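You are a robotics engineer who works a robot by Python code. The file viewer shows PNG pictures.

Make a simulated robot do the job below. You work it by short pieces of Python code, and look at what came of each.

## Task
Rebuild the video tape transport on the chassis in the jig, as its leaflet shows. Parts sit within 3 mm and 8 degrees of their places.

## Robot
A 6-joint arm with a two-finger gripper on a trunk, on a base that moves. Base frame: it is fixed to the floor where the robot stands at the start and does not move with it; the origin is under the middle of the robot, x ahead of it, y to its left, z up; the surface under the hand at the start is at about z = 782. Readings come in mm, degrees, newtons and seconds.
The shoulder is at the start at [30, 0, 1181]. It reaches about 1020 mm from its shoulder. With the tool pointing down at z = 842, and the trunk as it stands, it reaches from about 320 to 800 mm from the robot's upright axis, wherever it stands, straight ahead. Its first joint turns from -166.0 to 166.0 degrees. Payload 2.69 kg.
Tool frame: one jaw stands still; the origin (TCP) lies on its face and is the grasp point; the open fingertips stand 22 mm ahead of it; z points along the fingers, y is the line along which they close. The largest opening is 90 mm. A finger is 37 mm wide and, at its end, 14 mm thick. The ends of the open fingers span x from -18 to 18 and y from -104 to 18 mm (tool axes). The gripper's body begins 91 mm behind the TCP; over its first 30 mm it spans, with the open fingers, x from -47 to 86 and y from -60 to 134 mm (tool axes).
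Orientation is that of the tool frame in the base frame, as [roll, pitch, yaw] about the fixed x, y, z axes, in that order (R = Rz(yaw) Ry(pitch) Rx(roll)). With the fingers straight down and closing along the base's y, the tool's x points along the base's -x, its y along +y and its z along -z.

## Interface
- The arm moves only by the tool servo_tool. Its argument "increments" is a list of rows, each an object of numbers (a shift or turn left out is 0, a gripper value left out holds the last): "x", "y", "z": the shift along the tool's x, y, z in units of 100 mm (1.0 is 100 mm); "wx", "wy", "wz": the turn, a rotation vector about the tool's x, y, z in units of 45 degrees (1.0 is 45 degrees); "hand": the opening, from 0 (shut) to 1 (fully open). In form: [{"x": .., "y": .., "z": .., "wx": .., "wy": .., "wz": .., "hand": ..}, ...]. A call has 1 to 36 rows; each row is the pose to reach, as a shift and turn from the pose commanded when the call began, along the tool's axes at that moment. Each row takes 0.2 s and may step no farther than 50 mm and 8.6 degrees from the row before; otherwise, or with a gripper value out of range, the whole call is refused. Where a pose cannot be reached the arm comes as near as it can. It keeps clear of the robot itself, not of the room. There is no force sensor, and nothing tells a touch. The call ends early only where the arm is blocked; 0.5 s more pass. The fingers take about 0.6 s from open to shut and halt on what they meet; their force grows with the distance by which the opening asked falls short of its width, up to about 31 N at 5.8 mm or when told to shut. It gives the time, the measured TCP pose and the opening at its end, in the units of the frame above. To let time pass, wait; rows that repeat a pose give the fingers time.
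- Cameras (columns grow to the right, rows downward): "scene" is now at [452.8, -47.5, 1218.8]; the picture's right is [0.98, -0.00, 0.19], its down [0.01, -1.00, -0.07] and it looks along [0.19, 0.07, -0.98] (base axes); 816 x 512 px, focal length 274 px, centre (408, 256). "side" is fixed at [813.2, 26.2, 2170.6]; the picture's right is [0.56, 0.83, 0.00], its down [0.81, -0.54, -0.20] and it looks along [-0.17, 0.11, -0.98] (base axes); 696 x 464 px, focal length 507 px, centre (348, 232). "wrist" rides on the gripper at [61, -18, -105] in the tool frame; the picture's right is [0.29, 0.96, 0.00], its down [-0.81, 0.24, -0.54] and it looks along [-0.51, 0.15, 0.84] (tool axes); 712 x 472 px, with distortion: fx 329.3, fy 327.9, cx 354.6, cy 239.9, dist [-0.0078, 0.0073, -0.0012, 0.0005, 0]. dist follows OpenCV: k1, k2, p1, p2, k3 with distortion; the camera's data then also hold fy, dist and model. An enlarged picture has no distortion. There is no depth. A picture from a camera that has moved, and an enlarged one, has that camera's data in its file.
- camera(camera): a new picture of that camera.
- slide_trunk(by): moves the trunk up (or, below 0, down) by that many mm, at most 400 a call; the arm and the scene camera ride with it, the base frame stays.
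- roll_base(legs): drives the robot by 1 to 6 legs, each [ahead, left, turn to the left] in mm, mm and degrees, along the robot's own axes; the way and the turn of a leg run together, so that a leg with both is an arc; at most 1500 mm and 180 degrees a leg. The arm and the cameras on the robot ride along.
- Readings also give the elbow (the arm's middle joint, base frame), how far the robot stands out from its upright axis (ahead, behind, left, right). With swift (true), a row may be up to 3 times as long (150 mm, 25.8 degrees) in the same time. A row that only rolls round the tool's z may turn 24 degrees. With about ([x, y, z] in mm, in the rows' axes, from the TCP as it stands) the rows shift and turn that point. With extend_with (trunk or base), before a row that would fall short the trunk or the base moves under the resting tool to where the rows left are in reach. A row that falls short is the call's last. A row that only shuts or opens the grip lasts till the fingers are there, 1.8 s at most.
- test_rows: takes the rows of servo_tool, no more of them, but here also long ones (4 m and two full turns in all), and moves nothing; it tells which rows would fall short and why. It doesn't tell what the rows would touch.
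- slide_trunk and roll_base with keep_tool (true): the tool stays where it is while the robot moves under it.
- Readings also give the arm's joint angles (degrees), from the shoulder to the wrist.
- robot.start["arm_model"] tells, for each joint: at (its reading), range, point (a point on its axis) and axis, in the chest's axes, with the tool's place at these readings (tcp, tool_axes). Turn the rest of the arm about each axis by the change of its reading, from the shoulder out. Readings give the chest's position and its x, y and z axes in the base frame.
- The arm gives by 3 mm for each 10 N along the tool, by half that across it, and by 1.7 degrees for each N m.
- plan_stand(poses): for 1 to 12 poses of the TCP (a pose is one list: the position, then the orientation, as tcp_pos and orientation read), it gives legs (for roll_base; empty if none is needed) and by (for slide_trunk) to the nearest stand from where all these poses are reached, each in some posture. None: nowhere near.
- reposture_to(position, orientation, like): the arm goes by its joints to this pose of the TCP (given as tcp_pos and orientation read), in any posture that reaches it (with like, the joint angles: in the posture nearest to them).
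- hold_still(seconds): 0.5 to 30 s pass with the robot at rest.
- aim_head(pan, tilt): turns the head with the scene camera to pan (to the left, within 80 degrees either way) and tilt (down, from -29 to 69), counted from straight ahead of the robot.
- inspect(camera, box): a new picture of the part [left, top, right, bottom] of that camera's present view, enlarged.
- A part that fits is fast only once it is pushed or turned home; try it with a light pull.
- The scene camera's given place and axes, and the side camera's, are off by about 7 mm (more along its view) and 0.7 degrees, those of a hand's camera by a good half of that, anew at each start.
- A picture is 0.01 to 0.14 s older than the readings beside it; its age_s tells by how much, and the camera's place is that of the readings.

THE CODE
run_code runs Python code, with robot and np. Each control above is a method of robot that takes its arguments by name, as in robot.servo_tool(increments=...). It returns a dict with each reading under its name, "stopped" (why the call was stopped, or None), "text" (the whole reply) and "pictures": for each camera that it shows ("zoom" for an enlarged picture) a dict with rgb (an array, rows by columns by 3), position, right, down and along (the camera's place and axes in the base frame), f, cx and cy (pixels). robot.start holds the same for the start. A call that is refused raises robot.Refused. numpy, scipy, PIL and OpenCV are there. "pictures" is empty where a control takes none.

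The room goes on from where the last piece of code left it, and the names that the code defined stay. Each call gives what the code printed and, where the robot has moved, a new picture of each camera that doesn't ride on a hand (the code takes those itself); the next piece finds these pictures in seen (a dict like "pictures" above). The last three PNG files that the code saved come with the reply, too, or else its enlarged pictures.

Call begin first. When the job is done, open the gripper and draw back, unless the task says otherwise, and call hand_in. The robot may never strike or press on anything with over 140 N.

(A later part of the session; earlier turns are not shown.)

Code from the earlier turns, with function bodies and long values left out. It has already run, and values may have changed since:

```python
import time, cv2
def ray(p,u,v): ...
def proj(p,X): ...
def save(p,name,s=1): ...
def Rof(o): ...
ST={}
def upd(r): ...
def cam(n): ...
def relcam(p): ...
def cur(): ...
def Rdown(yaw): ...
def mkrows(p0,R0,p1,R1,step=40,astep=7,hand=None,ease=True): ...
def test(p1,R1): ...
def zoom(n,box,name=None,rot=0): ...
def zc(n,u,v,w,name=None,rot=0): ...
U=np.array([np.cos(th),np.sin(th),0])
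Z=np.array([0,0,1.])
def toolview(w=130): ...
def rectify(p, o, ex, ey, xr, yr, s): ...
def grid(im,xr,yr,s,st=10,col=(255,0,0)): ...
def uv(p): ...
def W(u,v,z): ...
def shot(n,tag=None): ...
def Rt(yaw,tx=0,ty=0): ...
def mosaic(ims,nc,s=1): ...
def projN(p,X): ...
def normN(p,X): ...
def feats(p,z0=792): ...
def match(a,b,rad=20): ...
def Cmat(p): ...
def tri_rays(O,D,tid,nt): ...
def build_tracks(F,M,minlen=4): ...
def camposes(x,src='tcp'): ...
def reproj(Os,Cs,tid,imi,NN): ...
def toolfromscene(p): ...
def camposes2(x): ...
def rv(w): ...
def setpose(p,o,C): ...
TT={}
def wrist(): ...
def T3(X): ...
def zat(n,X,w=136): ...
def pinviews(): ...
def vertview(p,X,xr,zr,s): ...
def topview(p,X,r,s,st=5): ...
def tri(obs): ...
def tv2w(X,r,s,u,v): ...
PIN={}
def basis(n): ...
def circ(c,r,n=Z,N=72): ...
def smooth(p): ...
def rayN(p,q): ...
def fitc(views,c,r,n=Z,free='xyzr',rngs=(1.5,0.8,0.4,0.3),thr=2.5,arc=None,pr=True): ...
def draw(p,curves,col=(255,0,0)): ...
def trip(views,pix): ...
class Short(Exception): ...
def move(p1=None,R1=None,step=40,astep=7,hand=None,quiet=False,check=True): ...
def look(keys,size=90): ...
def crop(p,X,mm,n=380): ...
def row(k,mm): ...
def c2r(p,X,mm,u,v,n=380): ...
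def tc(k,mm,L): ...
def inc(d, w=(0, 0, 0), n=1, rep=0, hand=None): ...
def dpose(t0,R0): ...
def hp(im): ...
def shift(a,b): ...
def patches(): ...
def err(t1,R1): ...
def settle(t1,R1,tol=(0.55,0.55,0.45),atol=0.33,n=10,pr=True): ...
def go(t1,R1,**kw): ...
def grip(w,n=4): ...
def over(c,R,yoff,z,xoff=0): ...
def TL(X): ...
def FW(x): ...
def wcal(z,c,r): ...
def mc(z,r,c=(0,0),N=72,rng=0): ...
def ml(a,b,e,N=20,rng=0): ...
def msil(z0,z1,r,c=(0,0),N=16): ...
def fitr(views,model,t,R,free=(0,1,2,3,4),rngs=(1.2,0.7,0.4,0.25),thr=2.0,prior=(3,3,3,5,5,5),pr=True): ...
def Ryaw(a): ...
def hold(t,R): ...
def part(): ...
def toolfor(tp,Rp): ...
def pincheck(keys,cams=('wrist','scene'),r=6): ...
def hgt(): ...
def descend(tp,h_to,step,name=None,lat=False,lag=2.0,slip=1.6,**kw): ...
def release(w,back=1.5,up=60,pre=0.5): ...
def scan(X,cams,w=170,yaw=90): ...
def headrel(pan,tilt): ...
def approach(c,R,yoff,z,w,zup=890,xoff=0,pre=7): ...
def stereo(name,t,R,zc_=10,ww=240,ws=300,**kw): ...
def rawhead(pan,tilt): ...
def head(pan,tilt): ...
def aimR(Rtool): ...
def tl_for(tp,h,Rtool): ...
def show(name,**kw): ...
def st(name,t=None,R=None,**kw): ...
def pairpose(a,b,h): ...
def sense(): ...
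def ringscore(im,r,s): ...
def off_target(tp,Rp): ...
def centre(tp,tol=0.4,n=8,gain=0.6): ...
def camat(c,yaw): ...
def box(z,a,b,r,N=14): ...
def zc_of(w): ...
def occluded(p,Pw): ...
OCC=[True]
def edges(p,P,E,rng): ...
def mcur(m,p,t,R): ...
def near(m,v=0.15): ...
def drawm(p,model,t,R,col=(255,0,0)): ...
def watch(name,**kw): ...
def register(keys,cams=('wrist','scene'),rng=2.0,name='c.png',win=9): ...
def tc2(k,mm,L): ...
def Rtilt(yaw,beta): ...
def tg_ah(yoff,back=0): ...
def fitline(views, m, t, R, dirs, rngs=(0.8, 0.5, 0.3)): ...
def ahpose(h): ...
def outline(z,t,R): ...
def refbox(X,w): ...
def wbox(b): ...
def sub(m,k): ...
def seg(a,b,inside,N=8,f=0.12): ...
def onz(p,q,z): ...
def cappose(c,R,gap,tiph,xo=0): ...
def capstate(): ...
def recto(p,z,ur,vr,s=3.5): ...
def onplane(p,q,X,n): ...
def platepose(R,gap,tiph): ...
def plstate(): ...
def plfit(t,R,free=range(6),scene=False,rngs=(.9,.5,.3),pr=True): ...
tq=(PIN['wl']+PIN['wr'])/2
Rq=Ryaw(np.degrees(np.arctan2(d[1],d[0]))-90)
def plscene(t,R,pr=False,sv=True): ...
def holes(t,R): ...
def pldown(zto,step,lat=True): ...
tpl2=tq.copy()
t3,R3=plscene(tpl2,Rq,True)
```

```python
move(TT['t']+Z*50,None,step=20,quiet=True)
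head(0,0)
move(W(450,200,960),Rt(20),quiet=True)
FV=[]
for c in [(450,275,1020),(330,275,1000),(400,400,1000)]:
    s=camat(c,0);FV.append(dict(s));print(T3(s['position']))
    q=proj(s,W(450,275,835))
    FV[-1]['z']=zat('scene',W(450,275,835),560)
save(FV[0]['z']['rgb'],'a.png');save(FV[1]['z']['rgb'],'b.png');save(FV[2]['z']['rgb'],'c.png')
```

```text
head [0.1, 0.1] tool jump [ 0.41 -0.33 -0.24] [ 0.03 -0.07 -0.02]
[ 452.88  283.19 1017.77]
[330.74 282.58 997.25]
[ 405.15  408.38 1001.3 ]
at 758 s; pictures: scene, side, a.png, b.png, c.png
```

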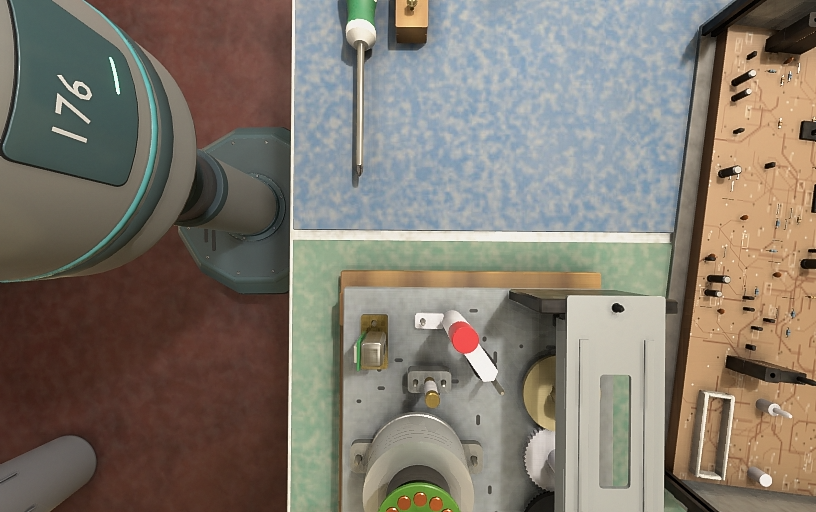

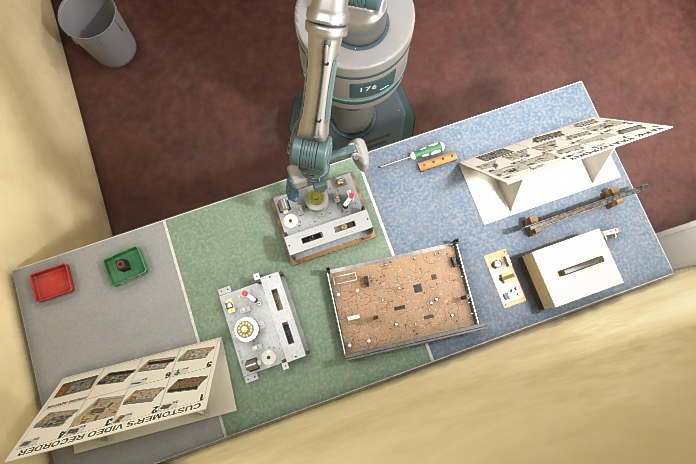

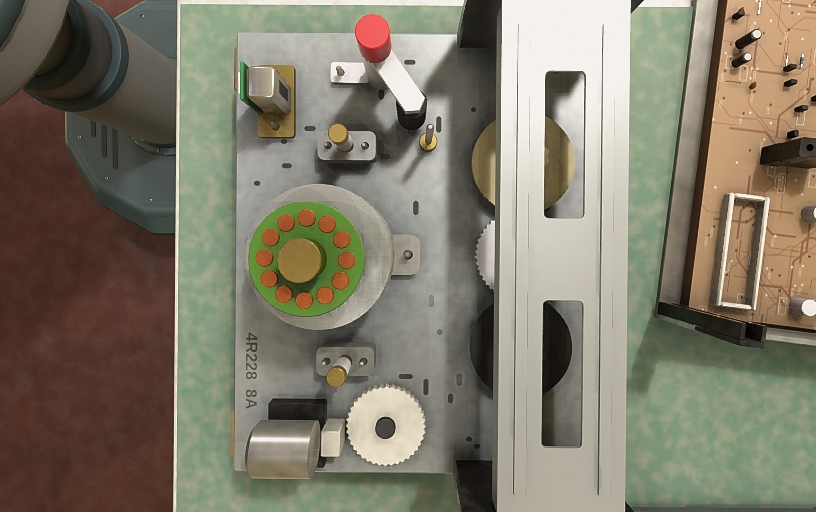

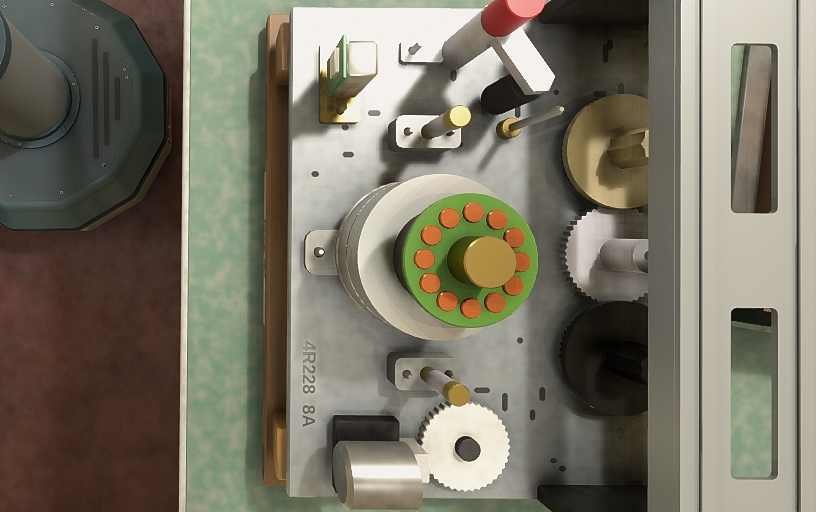

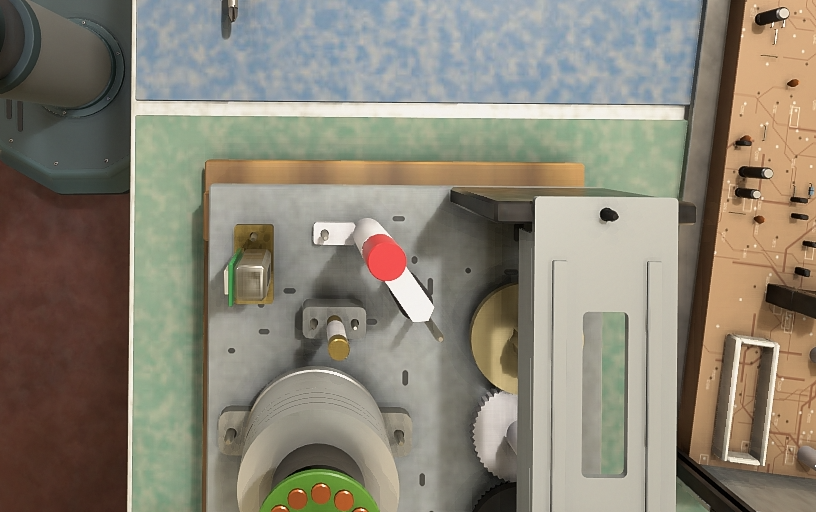

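```python
move(W(380,450,1030),Rt(0),quiet=True)
move(W(300,770,1030),Rt(0))
head(-45,0);upd(robot.hold_still(seconds=0.5));s=sense()
print(T3(s['position']))
```

```text
-> [ 300.48  769.72 1028.53] err [ 0.48 -0.28 -1.47] [ 0.02 -0.15  0.04] w 55.2 j [-33.0, 4.3, 0.0, 123.0, -0.1, 52.4, 34.5]
head [-45.0, 0.1] tool jump [-0. -0.  0.] [-0.  0.  0.]
[ 372.15  892.44 1123.59]
at 765 s; pictures: scene, side
```

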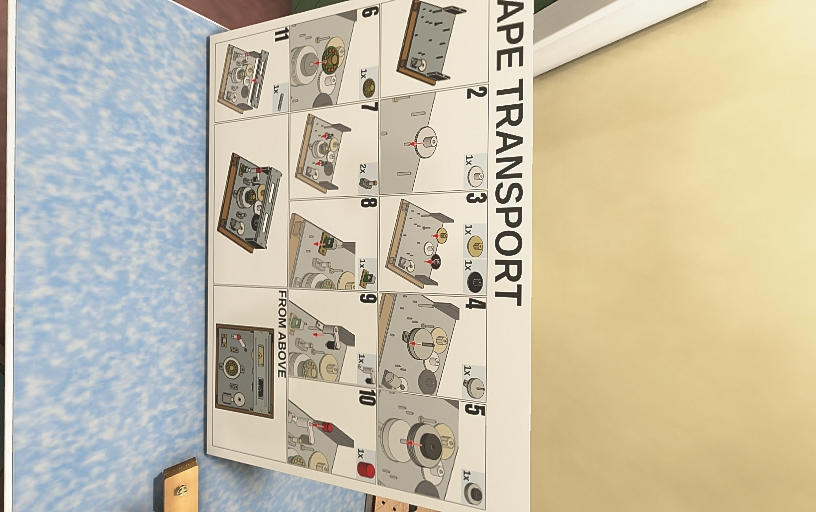

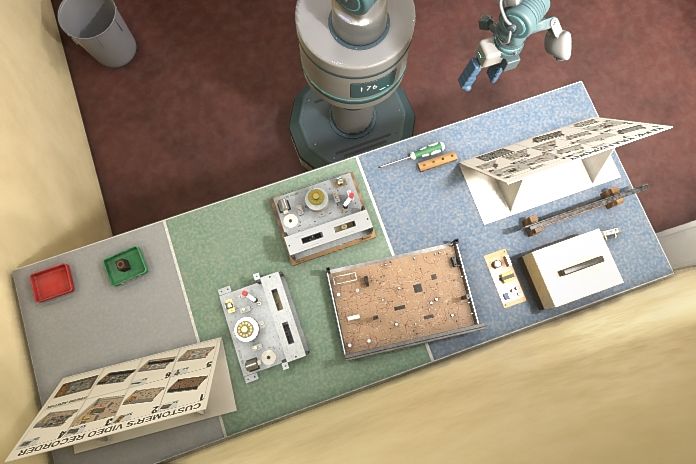

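```python
def zb(b): return np.ascontiguousarray(np.rot90(robot.inspect(camera='scene',box=b)['pictures']['zoom']['rgb']))
from PIL import Image
A=zb([200,305,300,435]);B=zb([200,135,300,265]);C=np.ascontiguousarray(np.rot90(FV[0]['z']['rgb']))
print(A.shape,B.shape,C.shape)
def rs(im,h): return cv2.resize(im,(int(im.shape[1]*h/im.shape[0]),h),interpolation=cv2.INTER_CUBIC)
save(np.hstack([rs(A,640),rs(C[120:680],640)]),'a.png');save(B,'b.png')
save(robot.inspect(camera='side',box=[200,130,470,390])['pictures']['zoom']['rgb'],'c.png')
```

```text
(816, 512, 3) (816, 512, 3) (816, 512, 3)
at 765 s; pictures: a.png, b.png, c.png
```

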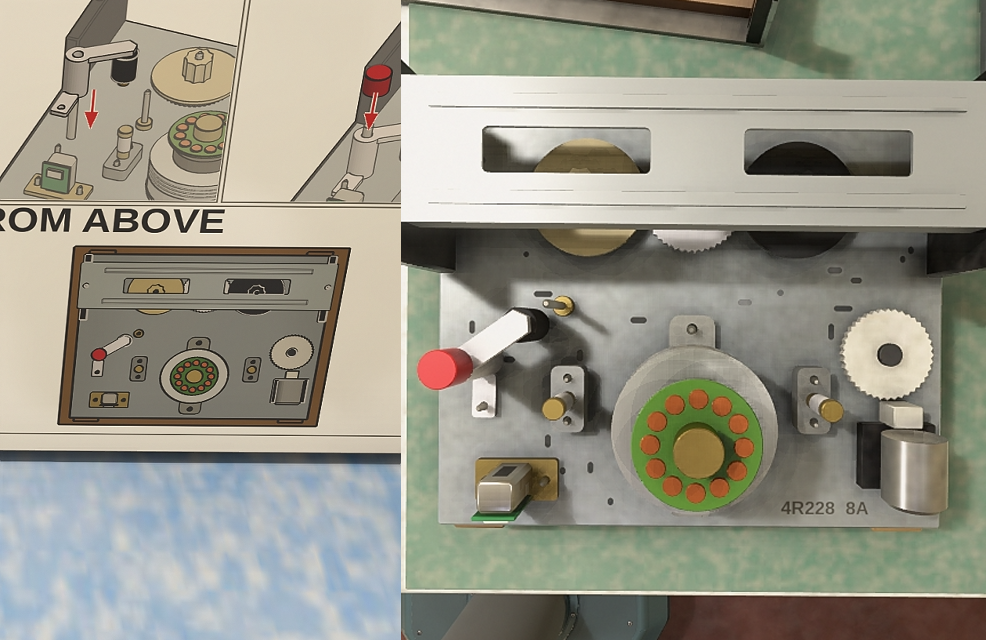

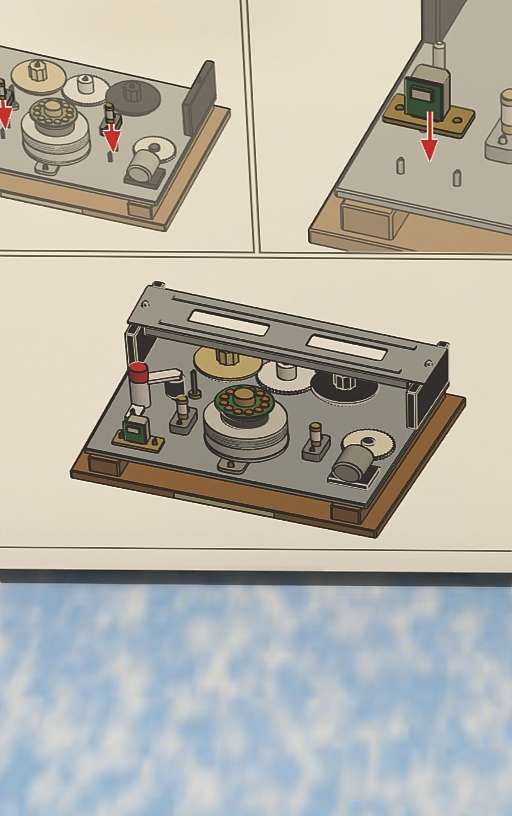

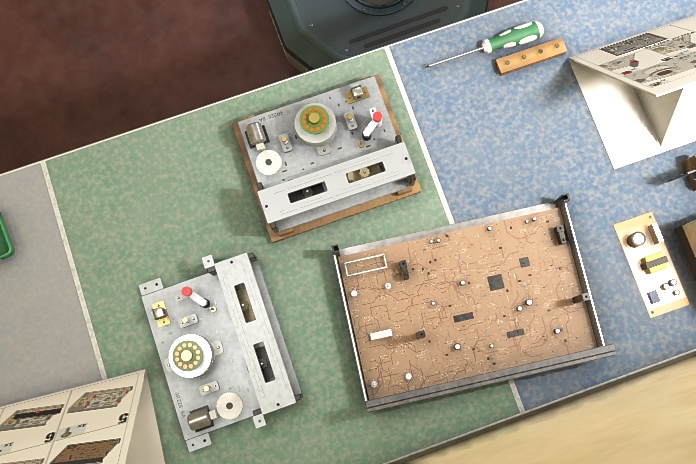

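```python
head(0,0)
move(W(290,720,1060),Rt(0),hand=1.0)
r=upd(robot.hold_still(seconds=2.0))
a=robot.start['pictures']['side']['rgb'];b=robot.camera(camera='side')['pictures']['side']['rgb']
d=np.abs(cv2.GaussianBlur(a,(0,0),0.8).astype(int)-cv2.GaussianBlur(b,(0,0),0.8).astype(int)).max(2)
save(np.vstack([np.hstack([a,b]),np.hstack([cv2.cvtColor(np.clip(d*3,0,255).astype(np.uint8),cv2.COLOR_GRAY2RGB),np.zeros_like(a)])]),'a.png')
print(ST['gripper_width'],T3(TT['t']))
```

```text
head [0.0, 0.1] tool jump [ 0.16 -0.06 -0.03] [ 0.01 -0.03  0.  ]
-> [ 291.17  719.73 1061.01] err [ 1.17 -0.27  1.01] [ 0.03 -0.14  0.05] w 89.9 j [-27.3, -2.6, 0.0, 125.2, 0.0, 57.1, 28.7]
89.9 [ 291.17  719.73 1061.01]
at 770 s; pictures: scene, side, a.png
```

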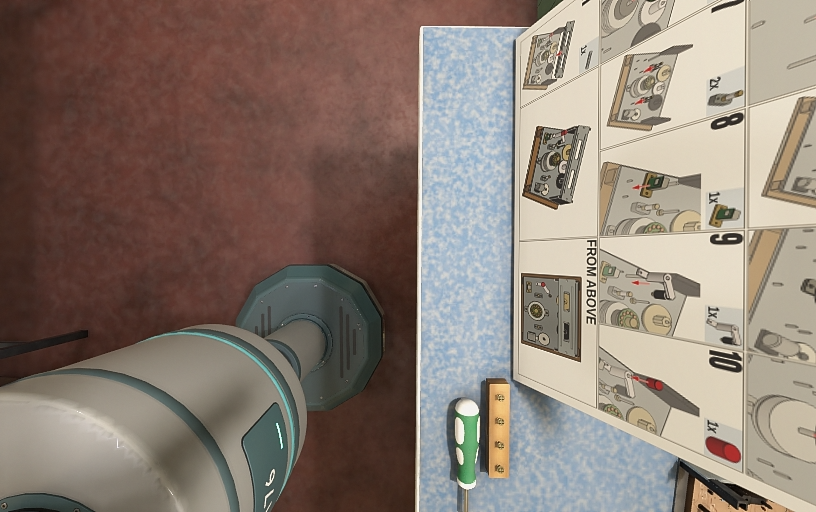

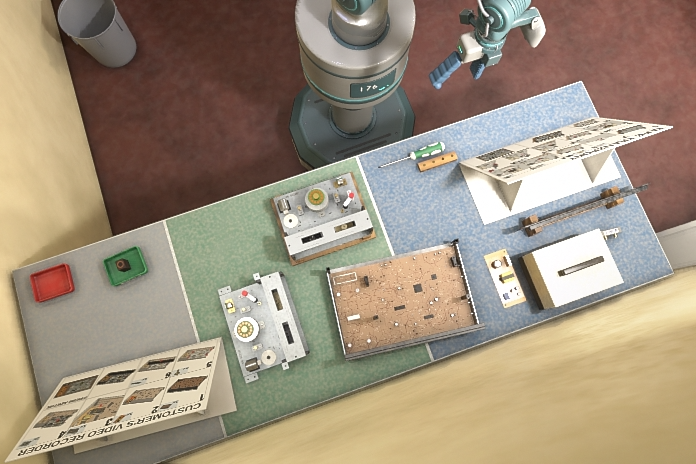

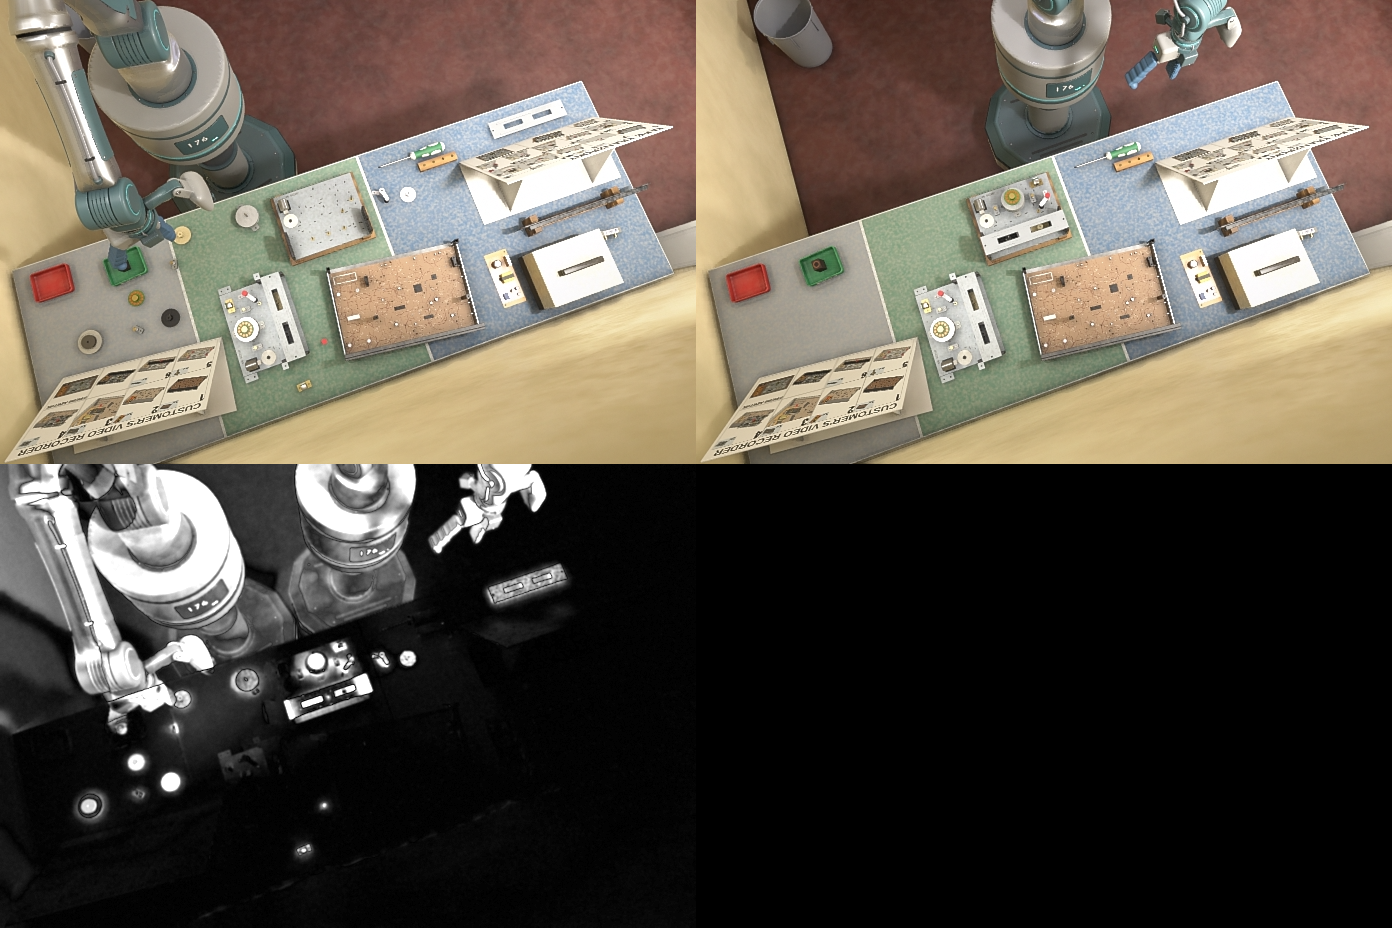

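Request:
hand_in()

```text
Handed in.
```

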